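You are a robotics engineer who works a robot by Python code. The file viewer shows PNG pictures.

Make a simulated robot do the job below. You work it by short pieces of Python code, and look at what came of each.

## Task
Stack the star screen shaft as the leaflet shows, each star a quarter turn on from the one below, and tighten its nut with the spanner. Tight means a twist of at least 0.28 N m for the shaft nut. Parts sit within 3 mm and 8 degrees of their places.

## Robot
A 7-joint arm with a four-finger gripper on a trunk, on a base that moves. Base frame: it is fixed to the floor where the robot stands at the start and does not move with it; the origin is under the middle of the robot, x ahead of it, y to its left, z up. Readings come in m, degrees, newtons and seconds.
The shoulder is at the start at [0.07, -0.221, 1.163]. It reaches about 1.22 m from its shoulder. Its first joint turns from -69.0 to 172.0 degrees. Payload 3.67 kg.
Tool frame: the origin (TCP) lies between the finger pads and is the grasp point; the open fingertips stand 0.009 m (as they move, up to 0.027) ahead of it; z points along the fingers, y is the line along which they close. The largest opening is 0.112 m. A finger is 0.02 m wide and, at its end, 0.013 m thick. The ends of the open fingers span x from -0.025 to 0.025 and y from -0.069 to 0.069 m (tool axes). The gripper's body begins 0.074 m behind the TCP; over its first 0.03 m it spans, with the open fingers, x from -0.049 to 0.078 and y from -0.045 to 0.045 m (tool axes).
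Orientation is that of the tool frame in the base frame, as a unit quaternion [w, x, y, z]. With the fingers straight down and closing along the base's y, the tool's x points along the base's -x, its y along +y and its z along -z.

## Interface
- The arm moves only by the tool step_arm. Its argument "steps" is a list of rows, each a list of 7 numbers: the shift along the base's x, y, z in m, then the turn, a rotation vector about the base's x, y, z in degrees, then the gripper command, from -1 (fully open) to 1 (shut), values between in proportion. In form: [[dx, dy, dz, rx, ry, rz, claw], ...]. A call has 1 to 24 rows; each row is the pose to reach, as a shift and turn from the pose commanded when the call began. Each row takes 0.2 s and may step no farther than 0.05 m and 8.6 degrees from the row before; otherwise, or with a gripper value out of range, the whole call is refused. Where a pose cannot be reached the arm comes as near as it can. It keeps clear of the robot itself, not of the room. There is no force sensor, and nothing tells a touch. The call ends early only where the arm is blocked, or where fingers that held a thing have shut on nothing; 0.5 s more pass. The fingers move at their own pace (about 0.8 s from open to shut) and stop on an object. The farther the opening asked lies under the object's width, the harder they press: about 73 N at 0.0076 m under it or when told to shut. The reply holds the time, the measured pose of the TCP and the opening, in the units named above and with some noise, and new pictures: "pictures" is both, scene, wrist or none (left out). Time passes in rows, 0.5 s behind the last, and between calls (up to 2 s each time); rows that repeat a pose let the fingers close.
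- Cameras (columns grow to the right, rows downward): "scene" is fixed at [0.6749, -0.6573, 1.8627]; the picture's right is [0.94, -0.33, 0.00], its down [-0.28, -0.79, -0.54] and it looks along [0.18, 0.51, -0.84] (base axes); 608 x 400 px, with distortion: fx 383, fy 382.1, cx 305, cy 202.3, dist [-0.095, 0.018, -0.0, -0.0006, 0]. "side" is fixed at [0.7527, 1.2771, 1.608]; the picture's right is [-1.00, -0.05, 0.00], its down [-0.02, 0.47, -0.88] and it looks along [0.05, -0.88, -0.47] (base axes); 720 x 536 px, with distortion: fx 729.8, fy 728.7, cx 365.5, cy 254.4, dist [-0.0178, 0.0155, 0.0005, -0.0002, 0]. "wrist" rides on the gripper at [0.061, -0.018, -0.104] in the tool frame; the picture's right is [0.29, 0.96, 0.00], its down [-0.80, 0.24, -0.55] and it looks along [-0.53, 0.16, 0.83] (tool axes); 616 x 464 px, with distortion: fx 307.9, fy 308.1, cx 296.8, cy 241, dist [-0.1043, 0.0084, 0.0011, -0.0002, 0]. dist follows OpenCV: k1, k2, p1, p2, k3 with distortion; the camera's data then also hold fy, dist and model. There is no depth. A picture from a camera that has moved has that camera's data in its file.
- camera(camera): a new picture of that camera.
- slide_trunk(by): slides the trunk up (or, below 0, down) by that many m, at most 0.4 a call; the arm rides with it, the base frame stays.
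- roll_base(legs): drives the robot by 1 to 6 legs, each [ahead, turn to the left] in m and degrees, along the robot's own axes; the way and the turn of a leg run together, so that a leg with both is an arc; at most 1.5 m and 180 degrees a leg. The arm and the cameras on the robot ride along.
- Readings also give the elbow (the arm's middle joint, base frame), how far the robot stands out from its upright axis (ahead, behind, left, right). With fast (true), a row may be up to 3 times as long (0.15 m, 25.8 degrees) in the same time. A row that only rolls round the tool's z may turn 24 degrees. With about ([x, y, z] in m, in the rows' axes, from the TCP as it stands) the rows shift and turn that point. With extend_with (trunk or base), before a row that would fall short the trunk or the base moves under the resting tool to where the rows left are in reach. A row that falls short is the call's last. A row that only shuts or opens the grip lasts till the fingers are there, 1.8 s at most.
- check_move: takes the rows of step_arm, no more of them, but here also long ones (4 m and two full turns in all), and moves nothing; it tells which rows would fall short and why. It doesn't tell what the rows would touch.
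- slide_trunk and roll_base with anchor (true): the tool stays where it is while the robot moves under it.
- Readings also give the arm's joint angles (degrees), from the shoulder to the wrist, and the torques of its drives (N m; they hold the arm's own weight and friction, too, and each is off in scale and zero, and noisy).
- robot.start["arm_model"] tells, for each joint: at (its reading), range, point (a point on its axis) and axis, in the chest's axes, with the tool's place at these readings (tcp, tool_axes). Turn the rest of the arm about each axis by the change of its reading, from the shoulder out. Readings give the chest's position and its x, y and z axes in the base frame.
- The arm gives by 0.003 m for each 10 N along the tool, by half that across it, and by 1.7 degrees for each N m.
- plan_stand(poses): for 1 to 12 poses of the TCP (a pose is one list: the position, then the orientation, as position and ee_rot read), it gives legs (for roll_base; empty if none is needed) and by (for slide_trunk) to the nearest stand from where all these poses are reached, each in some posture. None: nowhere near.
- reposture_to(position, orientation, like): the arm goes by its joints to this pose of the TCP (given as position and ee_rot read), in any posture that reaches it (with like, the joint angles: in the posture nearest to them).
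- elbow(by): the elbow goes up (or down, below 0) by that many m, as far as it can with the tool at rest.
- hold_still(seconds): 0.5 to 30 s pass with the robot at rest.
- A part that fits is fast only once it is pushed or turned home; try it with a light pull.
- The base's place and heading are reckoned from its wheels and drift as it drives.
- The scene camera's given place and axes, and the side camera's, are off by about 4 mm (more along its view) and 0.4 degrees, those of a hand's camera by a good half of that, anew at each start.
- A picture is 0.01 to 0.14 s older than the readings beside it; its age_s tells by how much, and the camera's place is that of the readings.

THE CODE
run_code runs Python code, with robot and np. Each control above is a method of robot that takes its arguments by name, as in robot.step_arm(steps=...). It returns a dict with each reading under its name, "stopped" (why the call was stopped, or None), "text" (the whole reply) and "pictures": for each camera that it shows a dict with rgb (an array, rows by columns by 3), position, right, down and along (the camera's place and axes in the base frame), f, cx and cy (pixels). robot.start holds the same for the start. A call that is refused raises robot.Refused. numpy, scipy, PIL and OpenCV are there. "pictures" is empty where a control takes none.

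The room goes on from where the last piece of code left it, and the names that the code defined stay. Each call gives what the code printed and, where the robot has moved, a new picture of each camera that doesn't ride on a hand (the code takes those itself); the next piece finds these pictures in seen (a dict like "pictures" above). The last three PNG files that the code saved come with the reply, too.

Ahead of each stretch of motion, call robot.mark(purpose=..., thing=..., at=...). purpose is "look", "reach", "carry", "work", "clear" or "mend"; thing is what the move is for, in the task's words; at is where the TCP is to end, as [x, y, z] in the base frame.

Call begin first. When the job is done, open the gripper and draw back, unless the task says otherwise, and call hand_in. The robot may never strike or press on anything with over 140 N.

Request:
begin()

```text
The code runs in /workdir/runs/start0.
clock: 0.0
position: [0.4849, 0.2354, 1.2796]
ee_rot: [0.0, 0.0, 1.0, 0.0]
gripper_width: 0.1119
joint angles: [166.1, -6.6, 51.6, 99.4, -7.4, -67.0, 54.5]
joint torques: [26.04, 15.34, 2.76, -16.84, -0.01, -0.01, 0.18]
elbow: [0.2147, -0.1317, 1.6568]
trunk travel left (down, up): [-0.611, 0.229]
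robot x, y, heading: [0.0029, 0.0004, 0.1]
stands out: [0.548, 0.28, 0.313, 0.3]
chest position: [-0.0003, -0.002, 1.1631]
chest axes: [[1.0, 0.0, -0.0001], [0.0, 1.0, 0.0001], [0.0001, -0.0001, 1.0]]
at 0 s; pictures: scene, side
```

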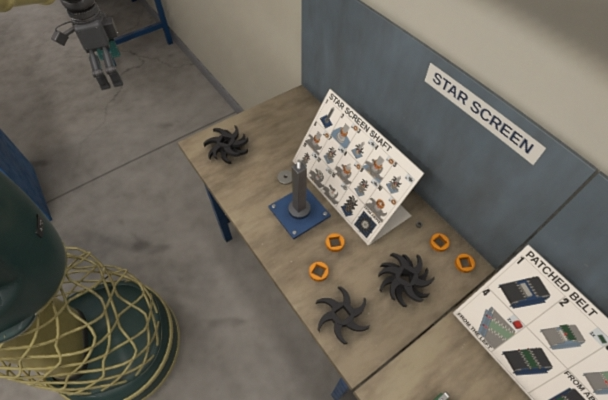

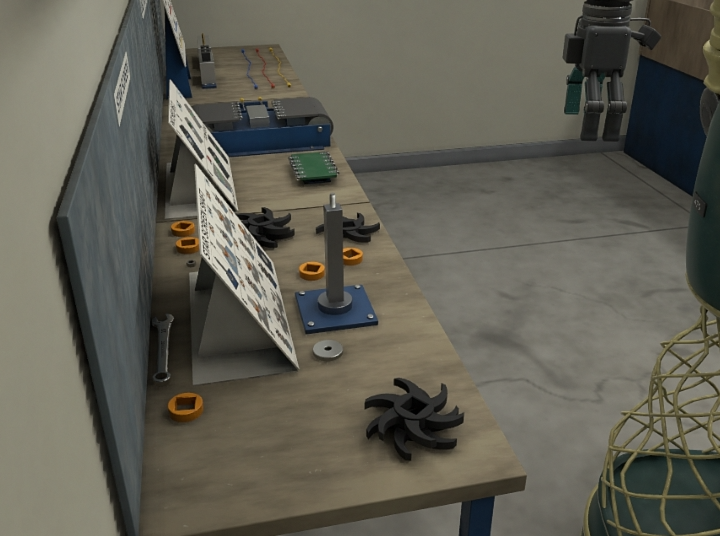

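```python
import numpy as np, cv2, os
from PIL import Image
s=robot.start
print(s.keys())
for k,v in s.items():
    if k not in('pictures',): print(k, v)
for k,p in s['pictures'].items():
    print(k,{a:(b if a!='rgb' else b.shape) for a,b in p.items()})
print(os.getcwd())
w=robot.camera(camera='wrist')
print(w['text'])
p=w['pictures']['wrist'];print({a:(b if a!='rgb' else b.shape) for a,b in p.items()})
Image.fromarray(p['rgb']).save('w0.png')
def crop(p,box,sc,name):
    im=Image.fromarray(p['rgb'] if isinstance(p,dict) else p).crop(box); im=im.resize((int(im.width*sc),int(im.height*sc)),Image.LANCZOS); im.save(name)
crop(s['pictures']['scene'],(280,80,440,250),6,'a.png')
crop(s['pictures']['side'],(140,160,500,480),3,'b.png')
```

```text
dict_keys(['stopped', 'text', 'clock', 'position', 'ee_rot', 'gripper_width', 'joint angles', 'joint torques', 'elbow', 'trunk travel left (down, up)', 'robot x, y, heading', 'stands out', 'chest position', 'chest axes', 'pictures', 'arm_model'])
stopped None
text clock: 0.0
position: [0.4849, 0.2354, 1.2796]
ee_rot: [0.0, 0.0, 1.0, 0.0]
gripper_width: 0.1119
joint angles: [166.1, -6.6, 51.6, 99.4, -7.4, -67.0, 54.5]
joint torques: [26.04, 15.34, 2.76, -16.84, -0.01, -0.01, 0.18]
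elbow: [0.2147, -0.1317, 1.6568]
trunk travel left (down, up): [-0.611, 0.229]
robot x, y, heading: [0.0029, 0.0004, 0.1]
stands out: [0.548, 0.28, 0.313, 0.3]
chest position: [-0.0003, -0.002, 1.1631]
chest axes: [[1.0, 0.0, -0.0001], [0.0, 1.0, 0.0001], [0.0001, -0.0001, 1.0]]
clock 0.0
position [0.4849, 0.2354, 1.2796]
ee_rot [0.0, 0.0, 1.0, 0.0]
gripper_width 0.1119
joint angles [166.1, -6.6, 51.6, 99.4, -7.4, -67.0, 54.5]
joint torques [26.04, 15.34, 2.76, -16.84, -0.01, -0.01, 0.18]
elbow [0.2147, -0.1317, 1.6568]
trunk travel left (down, up) [-0.611, 0.229]
robot x, y, heading [0.0029, 0.0004, 0.1]
stands out [0.548, 0.28, 0.313, 0.3]
chest position [-0.0003, -0.002, 1.1631]
chest axes [[1.0, 0.0, -0.0001], [0.0, 1.0, 0.0001], [0.0001, -0.0001, 1.0]]
arm_model {'at': [166.13, -6.63, 51.56, 99.41, -7.38, -66.96, 54.45], 'range': [[-66.0, 170.0], [-23.0, 147.0], [-147.0, 147.0], [2.0, 144.0], [-164.0, 164.0], [-115.0, 115.0], [-172.0, 172.0]], 'point': [[0.0699, -0.1361, 0.0001], [0.0699, -0.2214, 0.0001], [0.107, -0.2034, 0.1506], [0.2149, -0.1329, 0.4929], [0.3092, -0.0091, 0.4662], [0.4838, 0.2353, 0.3385], [0.4838, 0.2353, 0.2835]], 'axis': [[0.0, -1.0, 0.0001], [0.9709, 0.0, -0.2396], [0.238, 0.1155, 0.9644], [-0.7777, 0.6175, 0.118], [0.5351, 0.7487, -0.3913], [0.8136, -0.5814, 0.0002], [0.0002, -0.0001, -1.0]], 'slides': [False, False, False, False, False, False, False], 'tcp': [0.4839, 0.2353, 0.117], 'tool_axes': [[-1.0, 0.0, -0.0002], [0.0, 1.0, -0.0001], [0.0002, -0.0001, -1.0]]}
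scene {'position': array([ 0.6749, -0.6573,  1.8627]), 'right': array([ 0.9428, -0.3335,  0.    ]), 'down': array([-0.2799, -0.7912, -0.5438]), 'along': array([ 0.1814,  0.5127, -0.8392]), 'f': 383.0, 'cx': 305.0, 'cy': 202.3, 'fy': 382.1, 'dist': array([-0.095 ,  0.018 , -0.    , -0.0006,  0.    ]), 'model': 'radial', 'age_s': 0.08, 'rgb': (400, 608, 3)}
wrist {'position': array([0.424 , 0.2176, 1.3848]), 'right': array([-2.865e-01,  9.581e-01,  1.000e-04]), 'down': array([0.7978, 0.2385, 0.5537]), 'along': array([ 0.5305,  0.1587, -0.8327]), 'f': 307.9, 'cx': 296.8, 'cy': 241.0, 'fy': 308.1, 'dist': array([-0.1043,  0.0084,  0.0011, -0.0002,  0.    ]), 'model': 'radial', 'age_s': 0.099, 'rgb': (464, 616, 3)}
side {'position': array([0.7527, 1.2771, 1.608 ]), 'right': array([-0.9986, -0.0523,  0.    ]), 'down': array([-0.0248,  0.4742, -0.8801]), 'along': array([ 0.046 , -0.8789, -0.4748]), 'f': 729.8, 'cx': 365.5, 'cy': 254.4, 'fy': 728.7, 'dist': array([-0.0178,  0.0155,  0.0005, -0.0002,  0.    ]), 'model': 'radial', 'age_s': 0.081, 'rgb': (536, 720, 3)}
/workdir/runs/start0
taken
{'position': array([0.424 , 0.2176, 1.3848]), 'right': array([-2.865e-01,  9.581e-01,  1.000e-04]), 'down': array([0.7978, 0.2385, 0.5537]), 'along': array([ 0.5305,  0.1587, -0.8327]), 'f': 307.9, 'cx': 296.8, 'cy': 241.0, 'fy': 308.1, 'dist': array([-0.1043,  0.0084,  0.0011, -0.0002,  0.    ]), 'model': 'radial', 'age_s': 0.099, 'rgb': (464, 616, 3)}
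at 0 s; pictures: w0.png, a.png, b.png
```

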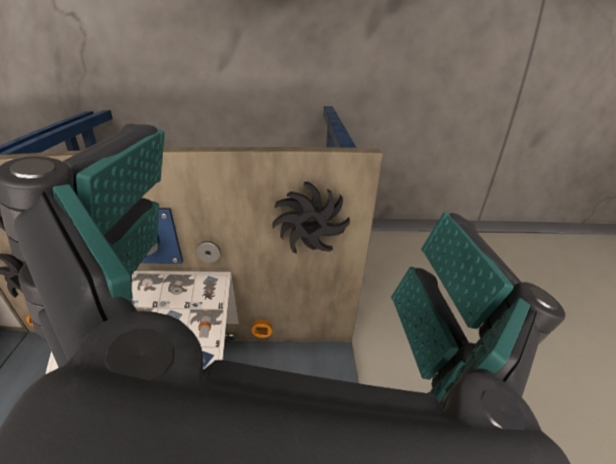

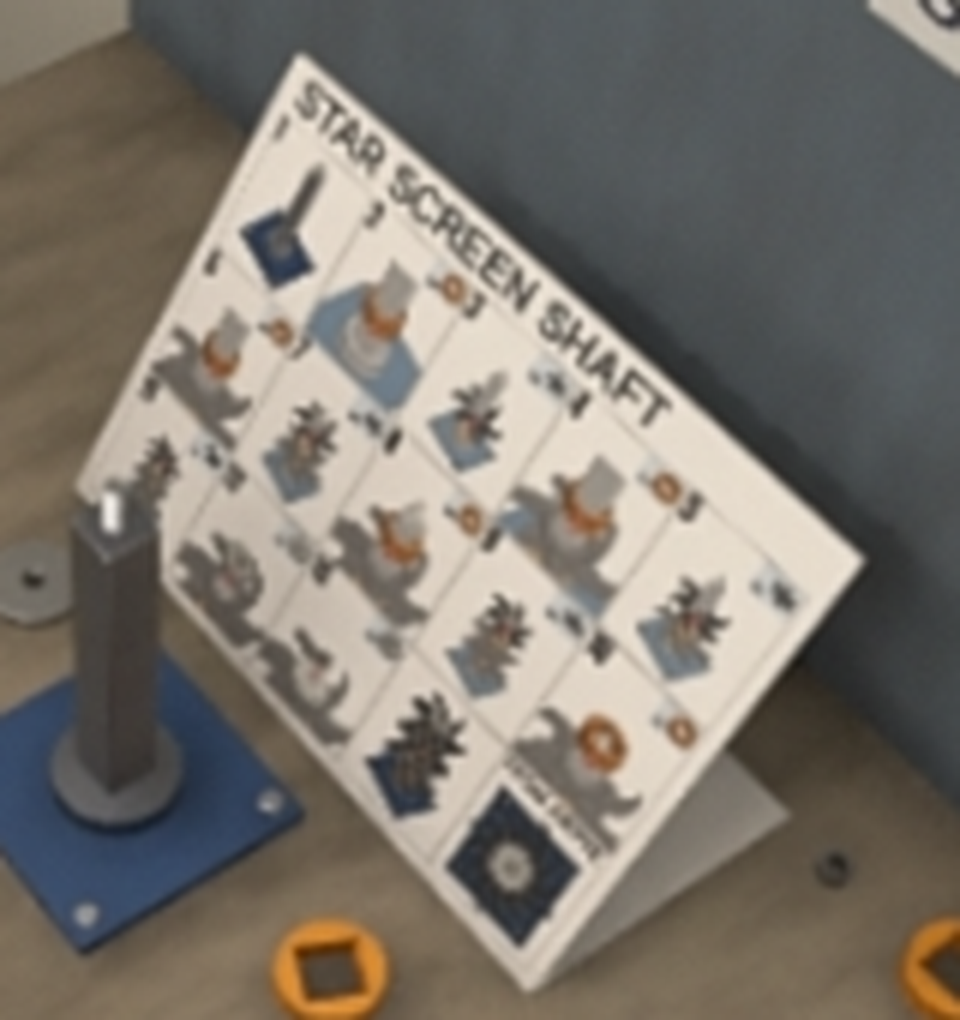

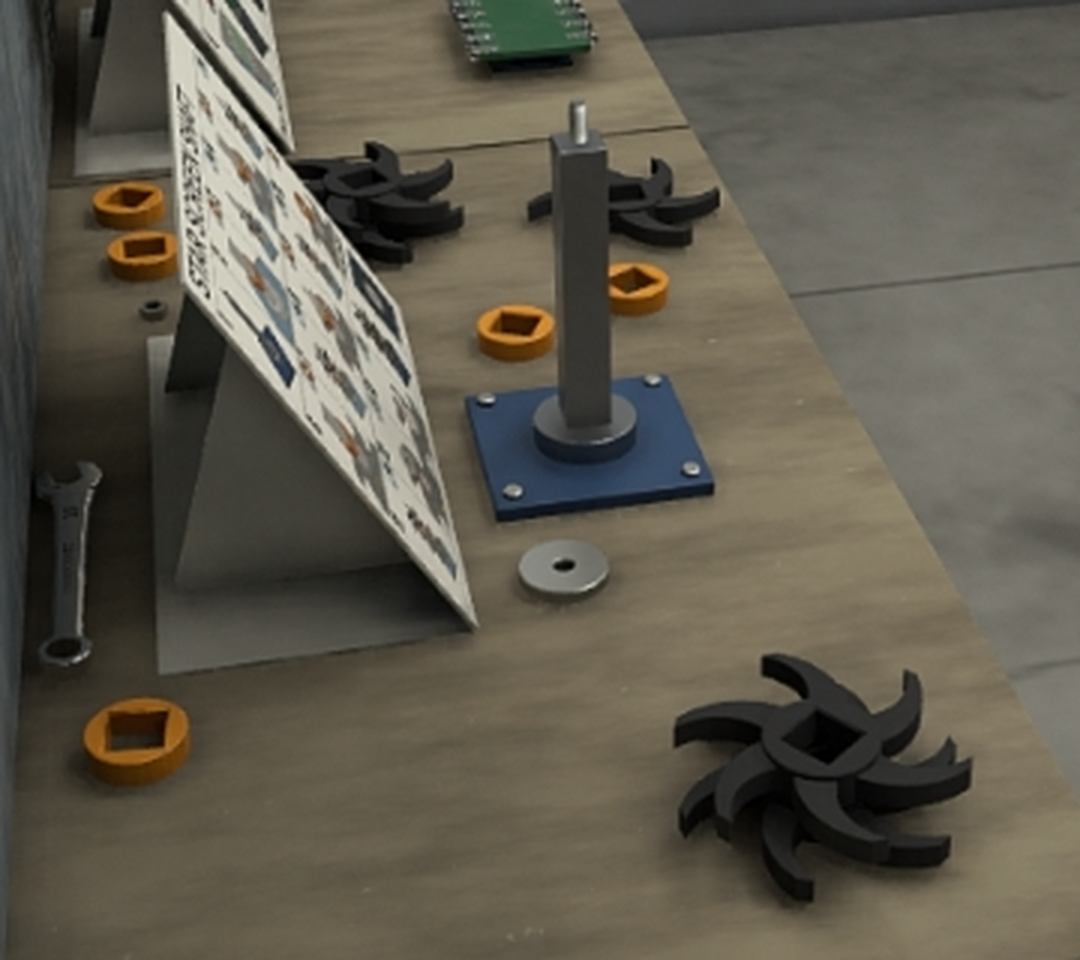

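```python
import time
from scipy.spatial.transform import Rotation as Rot
from scipy.optimize import least_squares
np.set_printoptions(precision=4,suppress=True,linewidth=160)
def Kmat(p): return np.array([[p['f'],0,p['cx']],[0,p['fy'],p['cy']],[0,0,1.]])
def Rc(p):
    R=np.array([p['right'],p['down'],p['along']]); U,_,V=np.linalg.svd(R); return U@V
def proj(p,X):
    X=np.atleast_2d(np.array(X,float)); c=(X-p['position'])@Rc(p).T
    x=c[:,0]/c[:,2]; y=c[:,1]/c[:,2]; k1,k2,p1,p2,k3=p['dist']; r=x*x+y*y
    d=1+k1*r+k2*r*r+k3*r**3
    xd=x*d+2*p1*x*y+p2*(r+2*x*x); yd=y*d+p1*(r+2*y*y)+2*p2*x*y
    return np.stack([p['f']*xd+p['cx'],p['fy']*yd+p['cy']],1)
def rays(p,uv):
    uv=np.array(uv,float).reshape(-1,1,2)
    n=cv2.undistortPointsIter(uv,Kmat(p),np.array(p['dist'],float),None,None,(3,50,1e-9)).reshape(-1,2)
    d=np.c_[n,np.ones(len(n))]@Rc(p); return d/np.linalg.norm(d,axis=1,keepdims=True)
def onz(p,uv,z):
    d=rays(p,uv); t=(z-p['position'][2])/d[:,2]; return p['position']+d*t[:,None]
def tri(obs):
    A=np.zeros((3,3));b=np.zeros(3)
    for p,uv in obs:
        d=rays(p,uv)[0]; M=np.eye(3)-np.outer(d,d); A+=M;b+=M@p['position']
    X=np.linalg.solve(A,b); return X,[ (proj(p,X)[0]-uv).round(1) for p,uv in obs]
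def avg(cam,n=8):
    ps=[robot.camera(camera=cam)['pictures'][cam] for i in range(n)]
    p=dict(ps[-1]); p['f32']=np.mean([q['rgb'].astype(np.float32) for q in ps],0); p['rgb']=p['f32'].round().astype(np.uint8)
    for k in('position','right','down','along'): p[k]=np.mean([q[k] for q in ps],0)
    return p
t=time.time()
SC=avg('scene',12);SD=avg('side',12);W0=avg('wrist',8)
print(time.time()-t)
def gcrop(p,box,sc,name,gam=1.0,pts=None,lines=None,grid=None):
    a=p.get('f32',p['rgb']).astype(np.float32)
    x0,y0,x1,y1=box
    # output pixel (i) <-> source x0 + i/sc  (source pixel centres are integer)
    M=np.array([[1/sc,0,x0],[0,1/sc,y0]])
    im=cv2.warpAffine(a,M,(int((x1-x0)*sc),int((y1-y0)*sc)),flags=cv2.INTER_CUBIC|cv2.WARP_INVERSE_MAP)
    im=(255*(np.clip(im,0,255)/255)**gam).astype(np.uint8).copy()
    if grid:
        for x in range(int(np.ceil(x0/grid))*grid,int(x1),grid):
            X=int((x-x0)*sc); cv2.line(im,(X,0),(X,10),(255,255,0),1); cv2.putText(im,str(x),(X+2,22),0,0.4,(255,255,0),1)
        for y in range(int(np.ceil(y0/grid))*grid,int(y1),grid):
            Y=int((y-y0)*sc); cv2.line(im,(0,Y),(10,Y),(255,255,0),1); cv2.putText(im,str(y),(12,Y+4),0,0.4,(255,255,0),1)
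    if pts is not None:
        for u in pts: cv2.circle(im,(int(round((u[0]-x0)*sc)),int(round((u[1]-y0)*sc))),2,(255,0,0),-1)
    if lines is not None:
        for L in lines: cv2.polylines(im,[np.round((np.array(L)-[x0,y0])*sc*16).astype(np.int32)],False,(0,255,0),1,cv2.LINE_AA,4)
    if name: Image.fromarray(im).save(name)
    return im
gcrop(SC,(250,140,490,360),5,'a.png',0.7,grid=10)
gcrop(SD,(140,180,480,470),3.5,'b.png',0.7,grid=20)
gcrop(W0,(130,140,390,360),4.5,'c.png',0.7,grid=20)
```

```text
15.503121137619019
at 0 s; pictures: a.png, b.png, c.png
```

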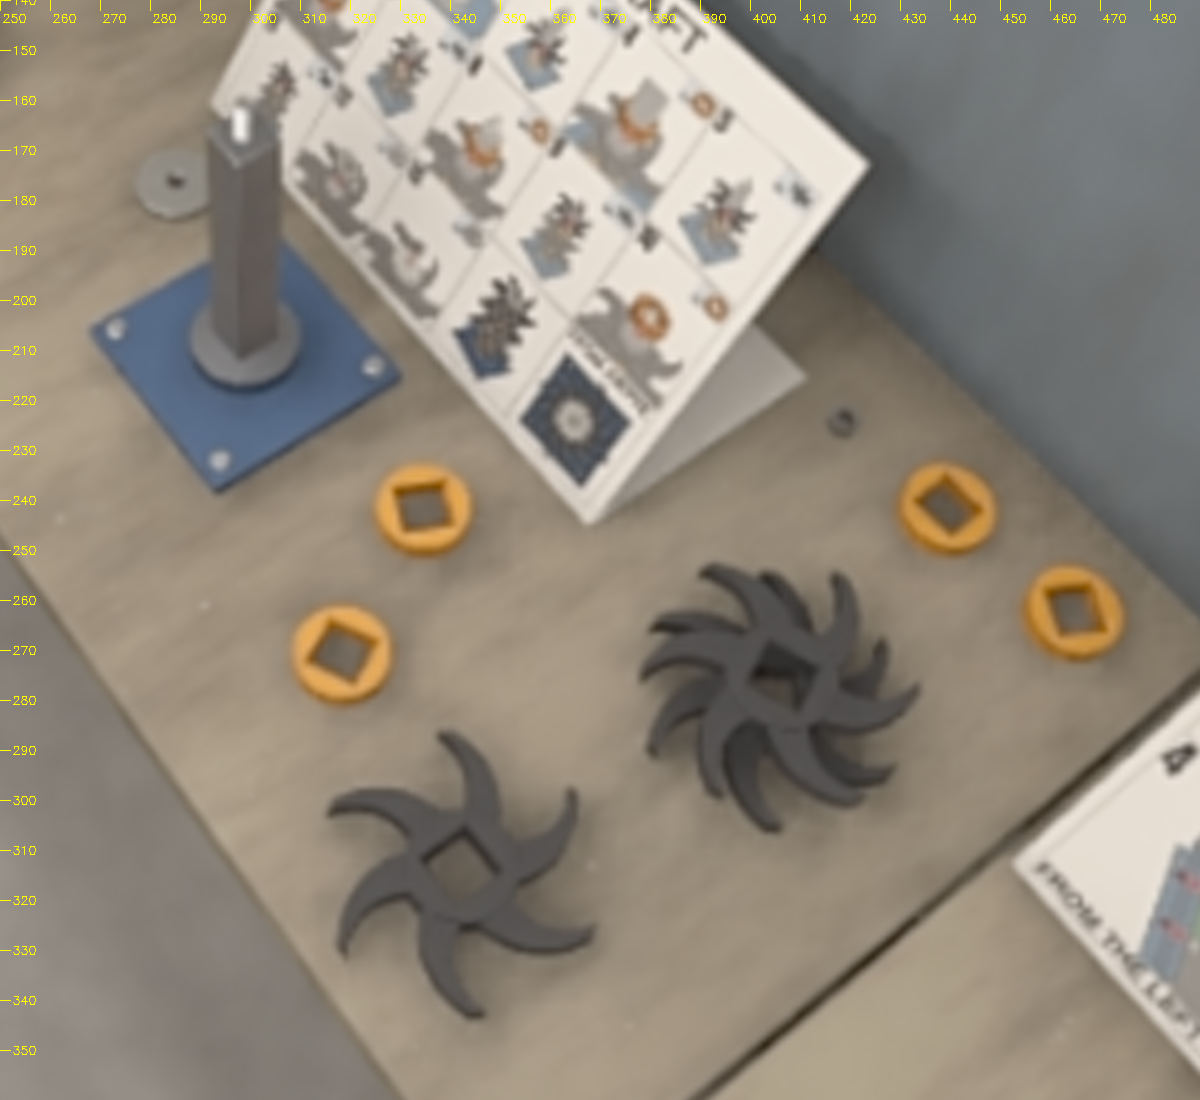

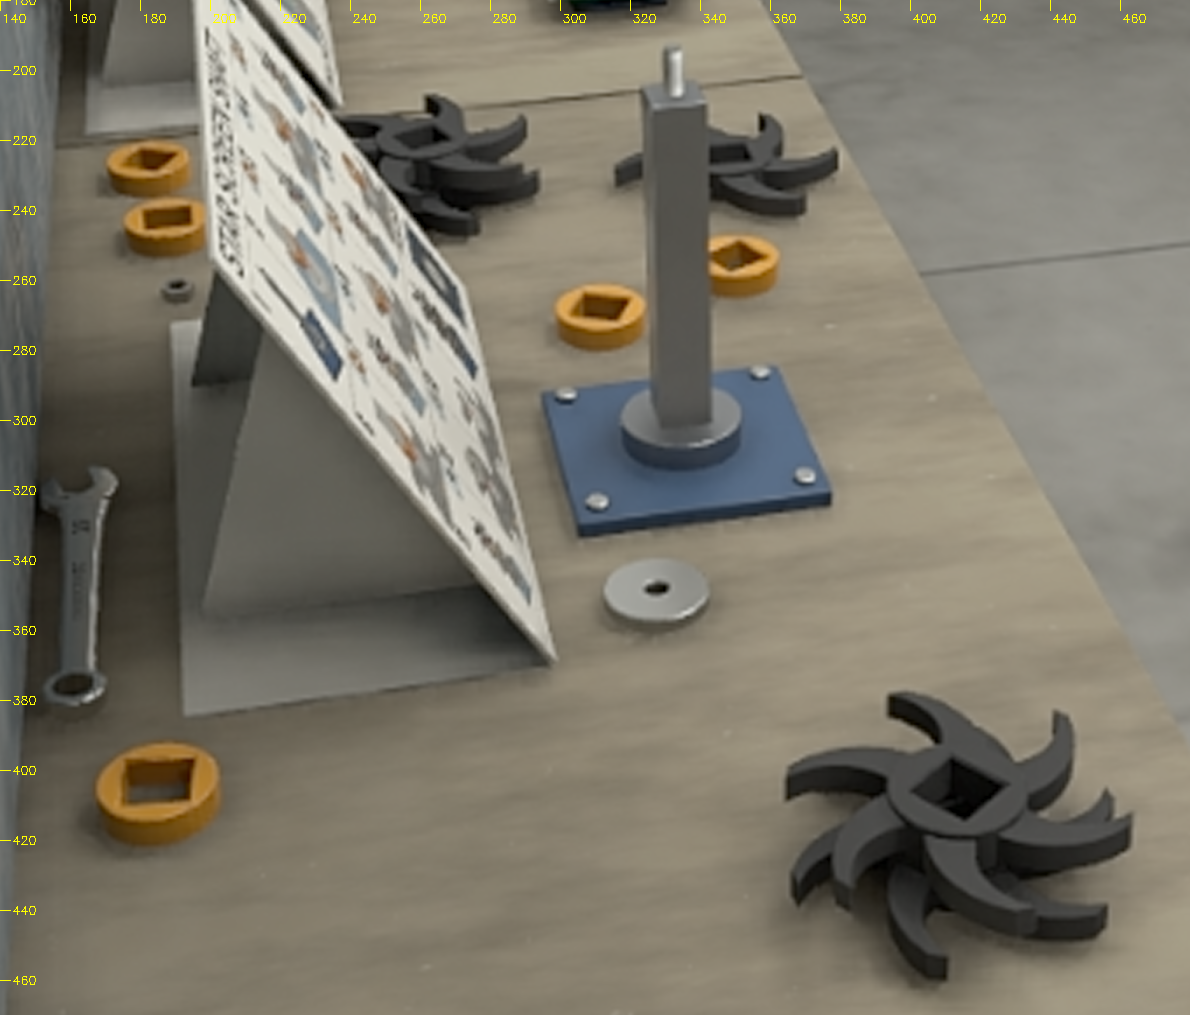

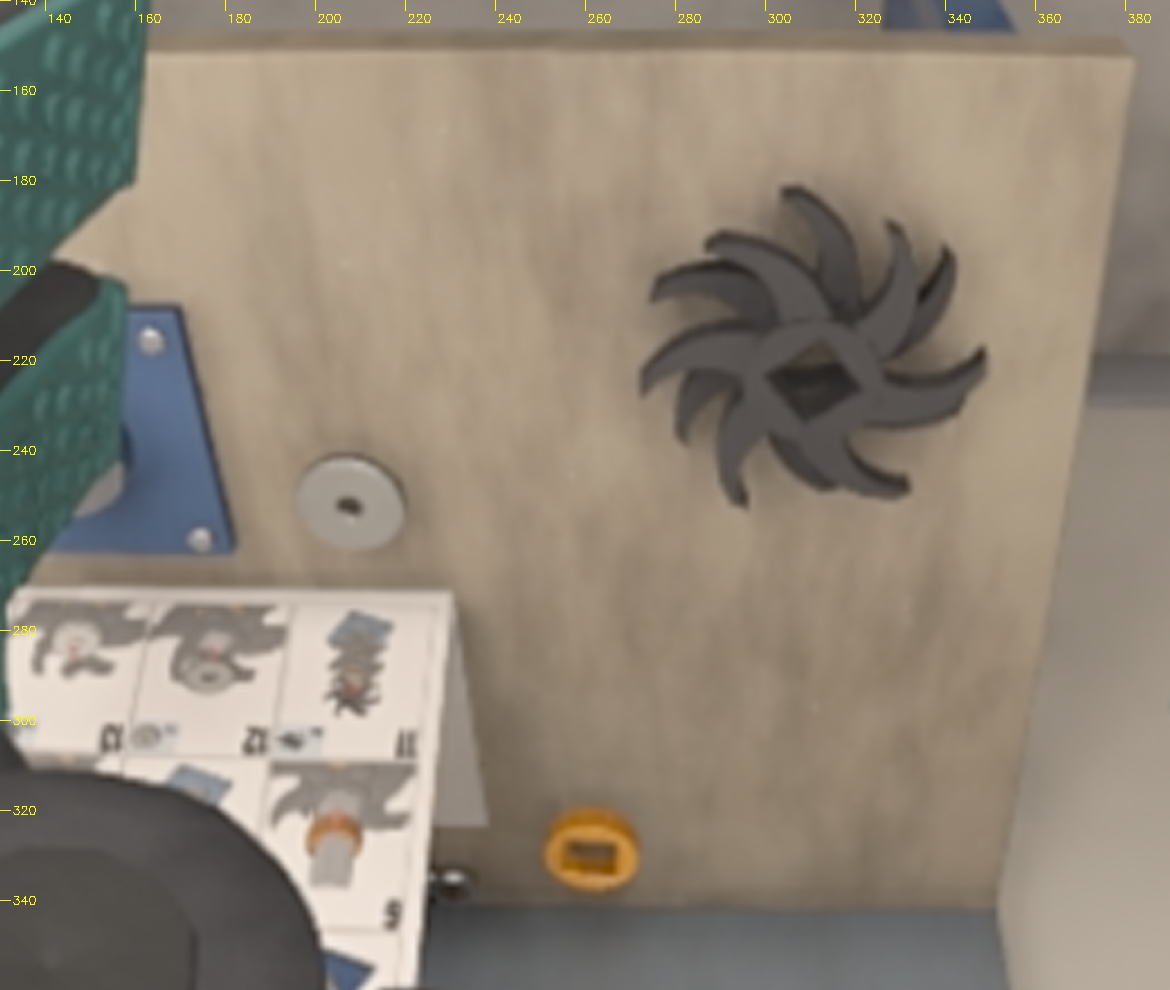

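```python
a=lambda X,Y:(SC,np.array([250+X/5,140+Y/5]))
b=lambda X,Y:(SD,np.array([140+X/3.5,180+Y/3.5]))
c=lambda X,Y:(W0,np.array([130+X/4.5,140+Y/4.5]))
P0={'washer':[a(176,181),b(657,588),c(350,506)],
'bolt-+':[a(116,328),b(805,475),c(151,340)],'bolt--':[a(220,460),b(760,372)],'bolt+-':[a(373,366),b(566,395)],'bolt++':[b(597,501),c(200,540)],
'stud':[a(240,110),b(673,48)],'spA':[a(423,505),b(601,303)],'spB':[a(342,651),b(738,251)],'spC':[a(948,503),b(166,214)],'spD':[a(1075,608),b(149,157)],
'nut':[a(843,420),b(177,285)],'spE':[b(158,777),c(591,857)],'starL':[b(958,790),c(812,382)],'starR':[a(783,677),b(421,138)],'starS':[a(461,868),b(725,155)],
'leafBL':[b(555,661),c(452,592),a(211,102)],'leafTR':[a(869,165),(SD,np.array([195.5,165]))],'leafBR':[a(590,524),b(466,285)],'footL':[b(185,715),c(486,825)],'footR':[a(806,377),b(171,323)]}
for k,o in P0.items(): print(k,*tri(o))
gcrop(SC,(170,70,350,200),6,'a.png',0.7,grid=10)
gcrop(SD,(0,0,720,536),1.7,'b.png',0.7,grid=40)
# rectified leaflet
src=np.float32([[330.2,88.6],[423.8,173],[368,244.8],[292.2,160.4]])
H=cv2.getPerspectiveTransform(src,np.float32([[0,0],[1300,0],[1300,920],[0,920]]))
im=cv2.warpPerspective(SC['f32'],H,(1300,920),flags=cv2.INTER_LANCZOS4)
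Image.fromarray(np.clip(im,0,255).astype(np.uint8)).save('c.png')
```

```text
washer [0.8862 0.1334 0.786 ] [array([ 1.5, -2. ]), array([-0.5, -1.2]), array([-0. , -4.3])]
bolt-+ [0.8101 0.025  0.7918] [array([ 1.7, -1.9]), array([-0.5, -1.1]), array([ 0. , -4.4])]
bolt-- [ 0.8398 -0.0946  0.7864] [array([ 0.9, -0.3]), array([1.4, 0.2])]
bolt+- [ 0.9575 -0.061   0.7859] [array([ 0.9, -0.4]), array([1.5, 0.4])]
bolt++ [0.9297 0.0632 0.7973] [array([-1.7, -2.1]), array([ 1.4, -1.8])]
stud [ 0.8823 -0.0215  1.0381] [array([ 1. , -0.4]), array([1.5, 0.4])]
spA [ 0.9488 -0.1696  0.7906] [array([ 0.8, -0.4]), array([1.2, 0.3])]
spB [ 0.8652 -0.2453  0.7914] [array([ 0.6, -0.2]), array([0.8, 0.1])]
spC [ 1.266  -0.2802  0.7894] [array([ 1.1, -0.7]), array([1.5, 0.7])]
spD [ 1.3043 -0.3719  0.7883] [array([ 0.9, -0.5]), array([1.2, 0.6])]
nut [ 1.2374 -0.1985  0.7785] [array([ 1.2, -0.7]), array([1.7, 0.8])]
spE [1.1128 0.3207 0.8006] [array([-1.5, -2. ]), array([ 0.8, -1.3])]
starL [0.7271 0.3413 0.8263] [array([-2.6, -1.8]), array([ 1.4, -2. ])]
starR [ 1.0994 -0.3574  0.8161] [array([ 0.9, -0.5]), array([1.2, 0.4])]
starS [ 0.8837 -0.392   0.7917] [array([ 1.1, -0.4]), array([1.3, 0.3])]
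leafBL [0.9332 0.1962 0.7818] [array([ 0.1, -1.1]), array([ 0.1, -3.7]), array([ 1.5, -1.9])]
leafTR [ 1.1933 -0.1694  1.0344] [array([ 0.1, -0.1]), array([0.1, 0.1])]
leafBR [ 1.046  -0.2119  0.7779] [array([ 0.7, -0.3]), array([0.9, 0.3])]
footL [1.1196 0.2527 0.7853] [array([-1.7, -2.3]), array([ 1. , -1.6])]
footR [ 1.232  -0.1582  0.7726] [array([ 1. , -0.6]), array([1.5, 0.7])]
at 0 s; pictures: a.png, b.png, c.png
```

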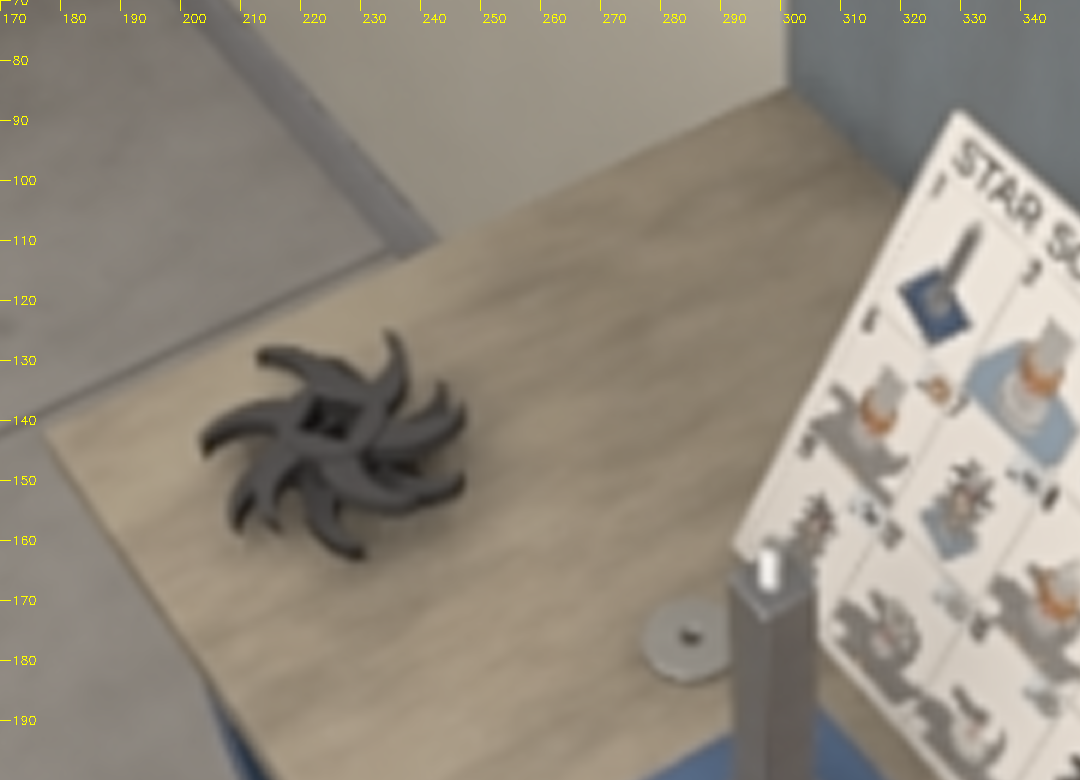

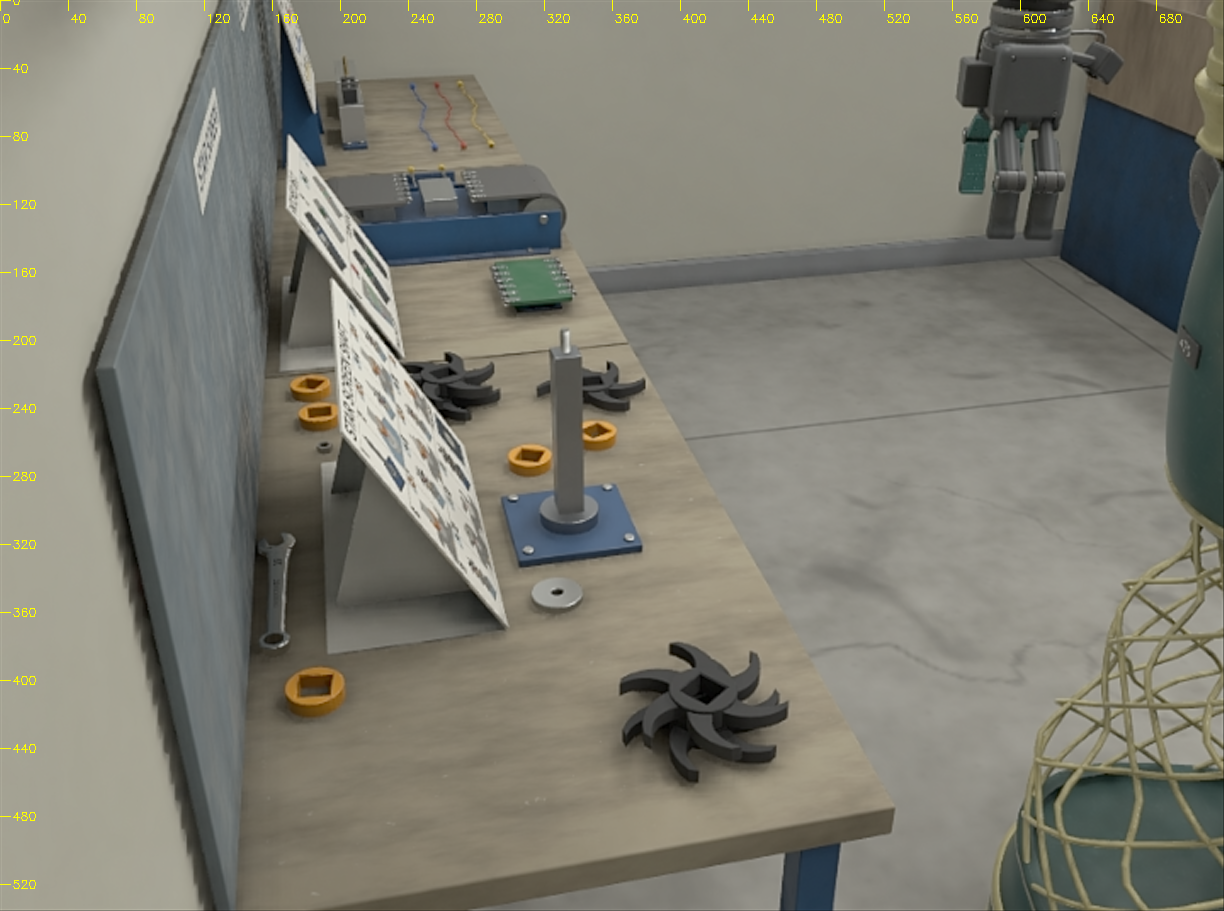

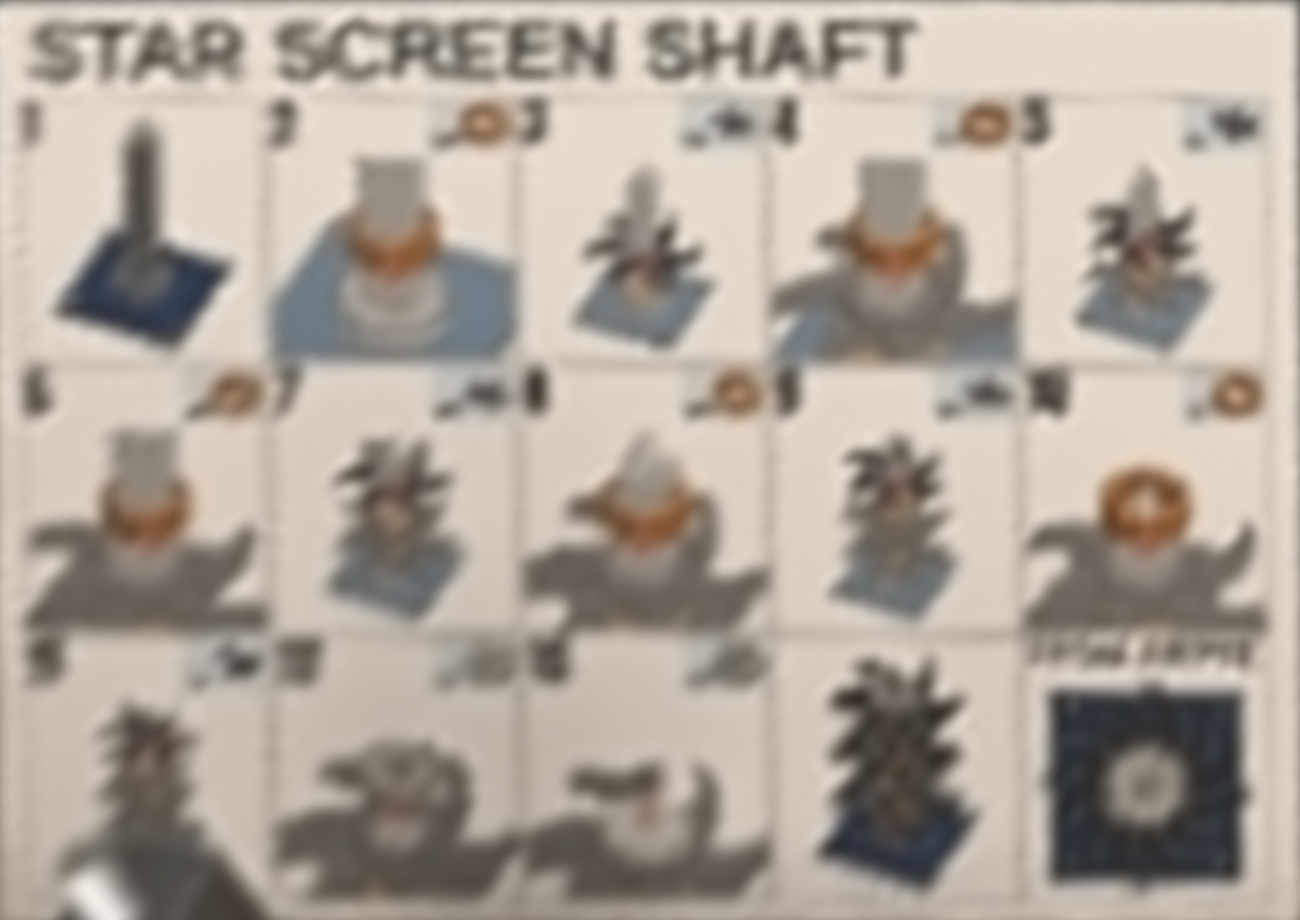

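```python
ps=[robot.camera(camera='wrist') for i in range(5)]
print(ps[0].keys())
for q in ps: p=q['pictures']['wrist']; print(p['position'],p['along'],p['right'])
def adj(p,d):
    q=dict(p); R=Rot.from_rotvec(d[3:6]).as_matrix(); C=Rc(p)@R.T
    q['position']=np.array(p['position'])+d[:3]; q['right'],q['down'],q['along']=C; return q
a2=lambda X,Y:(SC,np.array([170+X/6,70+Y/6]))
b2=lambda X,Y:(SD,np.array([X/1.7,Y/1.7]))
P0['starL'].append(a2(330,417))
P0['tabFL']=[a2(45,428),b2(893,807),c(1135,58)]
P0['leafTL']=[a2(958,110),b(213,262)]
names=list(P0); cams={id(SC):0,id(SD):1,id(W0):2}
groups=[['tabFL','footL','footR'],['spA','spB','spC','spD','spE'],['bolt-+','bolt--','bolt+-','bolt++'],['starL','starR'],['leafBL','leafBR'],['leafTL','leafTR']]
def res(x):
    cs=[adj(p,x[6*i:6*i+6]) for i,p in enumerate((SC,SD,W0))]; X=dict(zip(names,x[18:].reshape(-1,3))); r=[]
    for k in names:
        for p,uv in P0[k]: r+=list((proj(cs[cams[id(p)]],X[k])[0]-uv)/0.4)
    for g in groups:
        z=np.array([X[k][2] for k in g]); r+=list((z-z.mean())/0.0007)
    for i,s_ in enumerate((1,1,.55)): r+=list(x[6*i:6*i+3]/(0.003*s_))+list(x[6*i+3:6*i+6]/np.radians(0.3*s_))
    return np.array(r)
x0=np.r_[np.zeros(18),np.concatenate([tri(P0[k])[0] for k in names])]
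so=least_squares(res,x0,x_scale=0.001); print(so.cost,len(so.fun)-len(x0))
print(so.x[:18].reshape(3,6)*[1000,1000,1000,57.3,57.3,57.3])
X0=dict(zip(names,so.x[18:].reshape(-1,3)))
SCa,SDa,W0a=[adj(p,so.x[6*i:6*i+6]) for i,p in enumerate((SC,SD,W0))]
d=X0['leafBL']-X0['leafBR']; TH=np.arctan2(-d[0],d[1]); print(np.degrees(TH))
U=np.array([np.cos(TH),np.sin(TH),0]);V=np.array([-np.sin(TH),np.cos(TH),0]);Z=np.array([0,0,1.])
uvz=lambda X:np.array(X)@np.array([U,V,Z]).T
for k in names: print(k,X0[k],uvz(X0[k]))
ZT=X0['tabFL'][2]
for n,(p,uv) in {'ring':(SDa,b(75,686)[1]),'open':(SDa,b(78,487)[1]),'wall1':(SCa,a2(787,88)[1]),'wall2':(SCa,a(1100,520)[1]),'wall3':(W0a,c(800,907)[1]),'wall4':(SDa,b(25,700)[1])}.items():
    X=onz(p,uv,ZT+(0.006 if n in('ring','open') else 0))[0]; print(n,X,uvz(X))
def top(p,cen,half,z,res=0.0004,gam=0.7):
    n=int(2*half/res); g=(np.arange(n)-n/2)*res
    xx,yy=np.meshgrid(cen[0]+g,cen[1]-g)   # right = +x, up = +y
    uv=proj(p,np.c_[xx.ravel(),yy.ravel(),np.full(xx.size,z)]).astype(np.float32).reshape(n,n,2)
    im=cv2.remap(p.get('f32',p['rgb']).astype(np.float32),uv[...,0],uv[...,1],cv2.INTER_CUBIC)
    return (255*(np.clip(im,0,255)/255)**gam).astype(np.uint8)
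Image.fromarray(np.hstack([top(SCa,X0['starS'],0.1,ZT+0.019),top(SCa,X0['starR'],0.1,ZT+0.043),top(SDa,X0['starL'],0.1,ZT+0.043)])).save('a.png')
Image.fromarray(np.hstack([top(SCa,X0[k],0.05,X0[k][2]) for k in('spA','spB','spC','spD')]+[top(SDa,X0['spE'],0.05,X0['spE'][2])])).save('b.png')
Image.fromarray(np.hstack([gcrop(SD,(550,0,680,150),6,None,0.6,grid=10),gcrop(SC,(40,0,140,100),9,None,0.6,grid=10)])).save('c.png')
```

```text
dict_keys(['stopped', 'text', 'taken', 'pictures'])
[0.424  0.2176 1.3848] [ 0.5305  0.1587 -0.8327] [-0.2865  0.9581  0.0001]
[0.424  0.2176 1.3848] [ 0.5305  0.1587 -0.8327] [-0.2865  0.9581  0.0001]
[0.424  0.2176 1.3848] [ 0.5305  0.1587 -0.8327] [-0.2865  0.9581  0.0001]
[0.424  0.2176 1.3848] [ 0.5305  0.1587 -0.8327] [-0.2865  0.9581  0.0001]
[0.424  0.2176 1.3848] [ 0.5305  0.1587 -0.8327] [-0.2865  0.9581  0.0001]
20.7724182196433 50
[[ 3.065   1.4162 -0.1824  0.2057 -0.5379  0.1334]
 [ 1.7904 -0.5569  2.2388 -0.1263  0.068   0.1886]
 [-1.4687 -0.2599 -0.622  -0.0194  0.2058 -0.1479]]
16.029925635034704
washer [0.8899 0.134  0.7897] [ 0.8923 -0.1169  0.7897]
bolt-+ [0.8139 0.0255 0.7953] [ 0.7893 -0.2002  0.7953]
bolt-- [ 0.8478 -0.0917  0.7951] [ 0.7895 -0.3223  0.7951]
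bolt+- [ 0.965  -0.0576  0.795 ] [ 0.9116 -0.3218  0.795 ]
bolt++ [0.9318 0.0587 0.7952] [ 0.9118 -0.2009  0.7952]
stud [ 0.8895 -0.0192  1.0451] [ 0.8496 -0.264   1.0451]
spA [ 0.9565 -0.1662  0.7991] [ 0.8734 -0.4239  0.7991]
spB [ 0.8733 -0.2422  0.7994] [ 0.7725 -0.4739  0.7994]
spC [ 1.2732 -0.2752  0.799 ] [ 1.1477 -0.6161  0.799 ]
spD [ 1.3111 -0.3663  0.7987] [ 1.159  -0.7141  0.7987]
nut [ 1.2445 -0.1938  0.7881] [ 1.1426 -0.5299  0.7881]
spE [1.1152 0.3176 0.7987] [ 1.1595 -0.0027  0.7987]
starL [0.727  0.3382 0.8267] [0.7921 0.1243 0.8267]
starR [ 1.1068 -0.3526  0.8261] [ 0.9664 -0.6445  0.8261]
starS [ 0.8922 -0.3879  0.8009] [ 0.7504 -0.6192  0.8009]
leafBL [0.9371 0.1967 0.7856] [ 0.955  -0.0697  0.7856]
leafTR [ 1.1992 -0.1653  1.0424] [ 1.1069 -0.49    1.0424]
leafBR [ 1.0534 -0.2082  0.7862] [ 0.955  -0.491   0.7862]
footL [1.1226 0.2484 0.7815] [ 1.1476 -0.0713  0.7815]
footR [ 1.239  -0.1539  0.7814] [ 1.1484 -0.4901  0.7814]
tabFL [0.5533 0.4356 0.7805] [0.6521 0.2659 0.7805]
leafTL [1.0824 0.2388 1.043 ] [ 1.1063 -0.0694  1.043 ]
ring [1.1838 0.2339 0.7865] [ 1.2023 -0.1021  0.7865]
open [1.2387 0.0486 0.7865] [ 1.204  -0.2954  0.7865]
wall1 [1.1064 0.5884 0.7805] [1.2259 0.26   0.7805]
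wall2 [ 1.3711 -0.3136  0.7805] [ 1.2312 -0.68    0.7805]
wall3 [1.1452 0.4667 0.7805] [1.2295 0.1323 0.7805]
wall4 [1.2093 0.2394 0.7805] [ 1.2284 -0.1038  0.7805]
at 0 s; pictures: a.png, b.png, c.png
```

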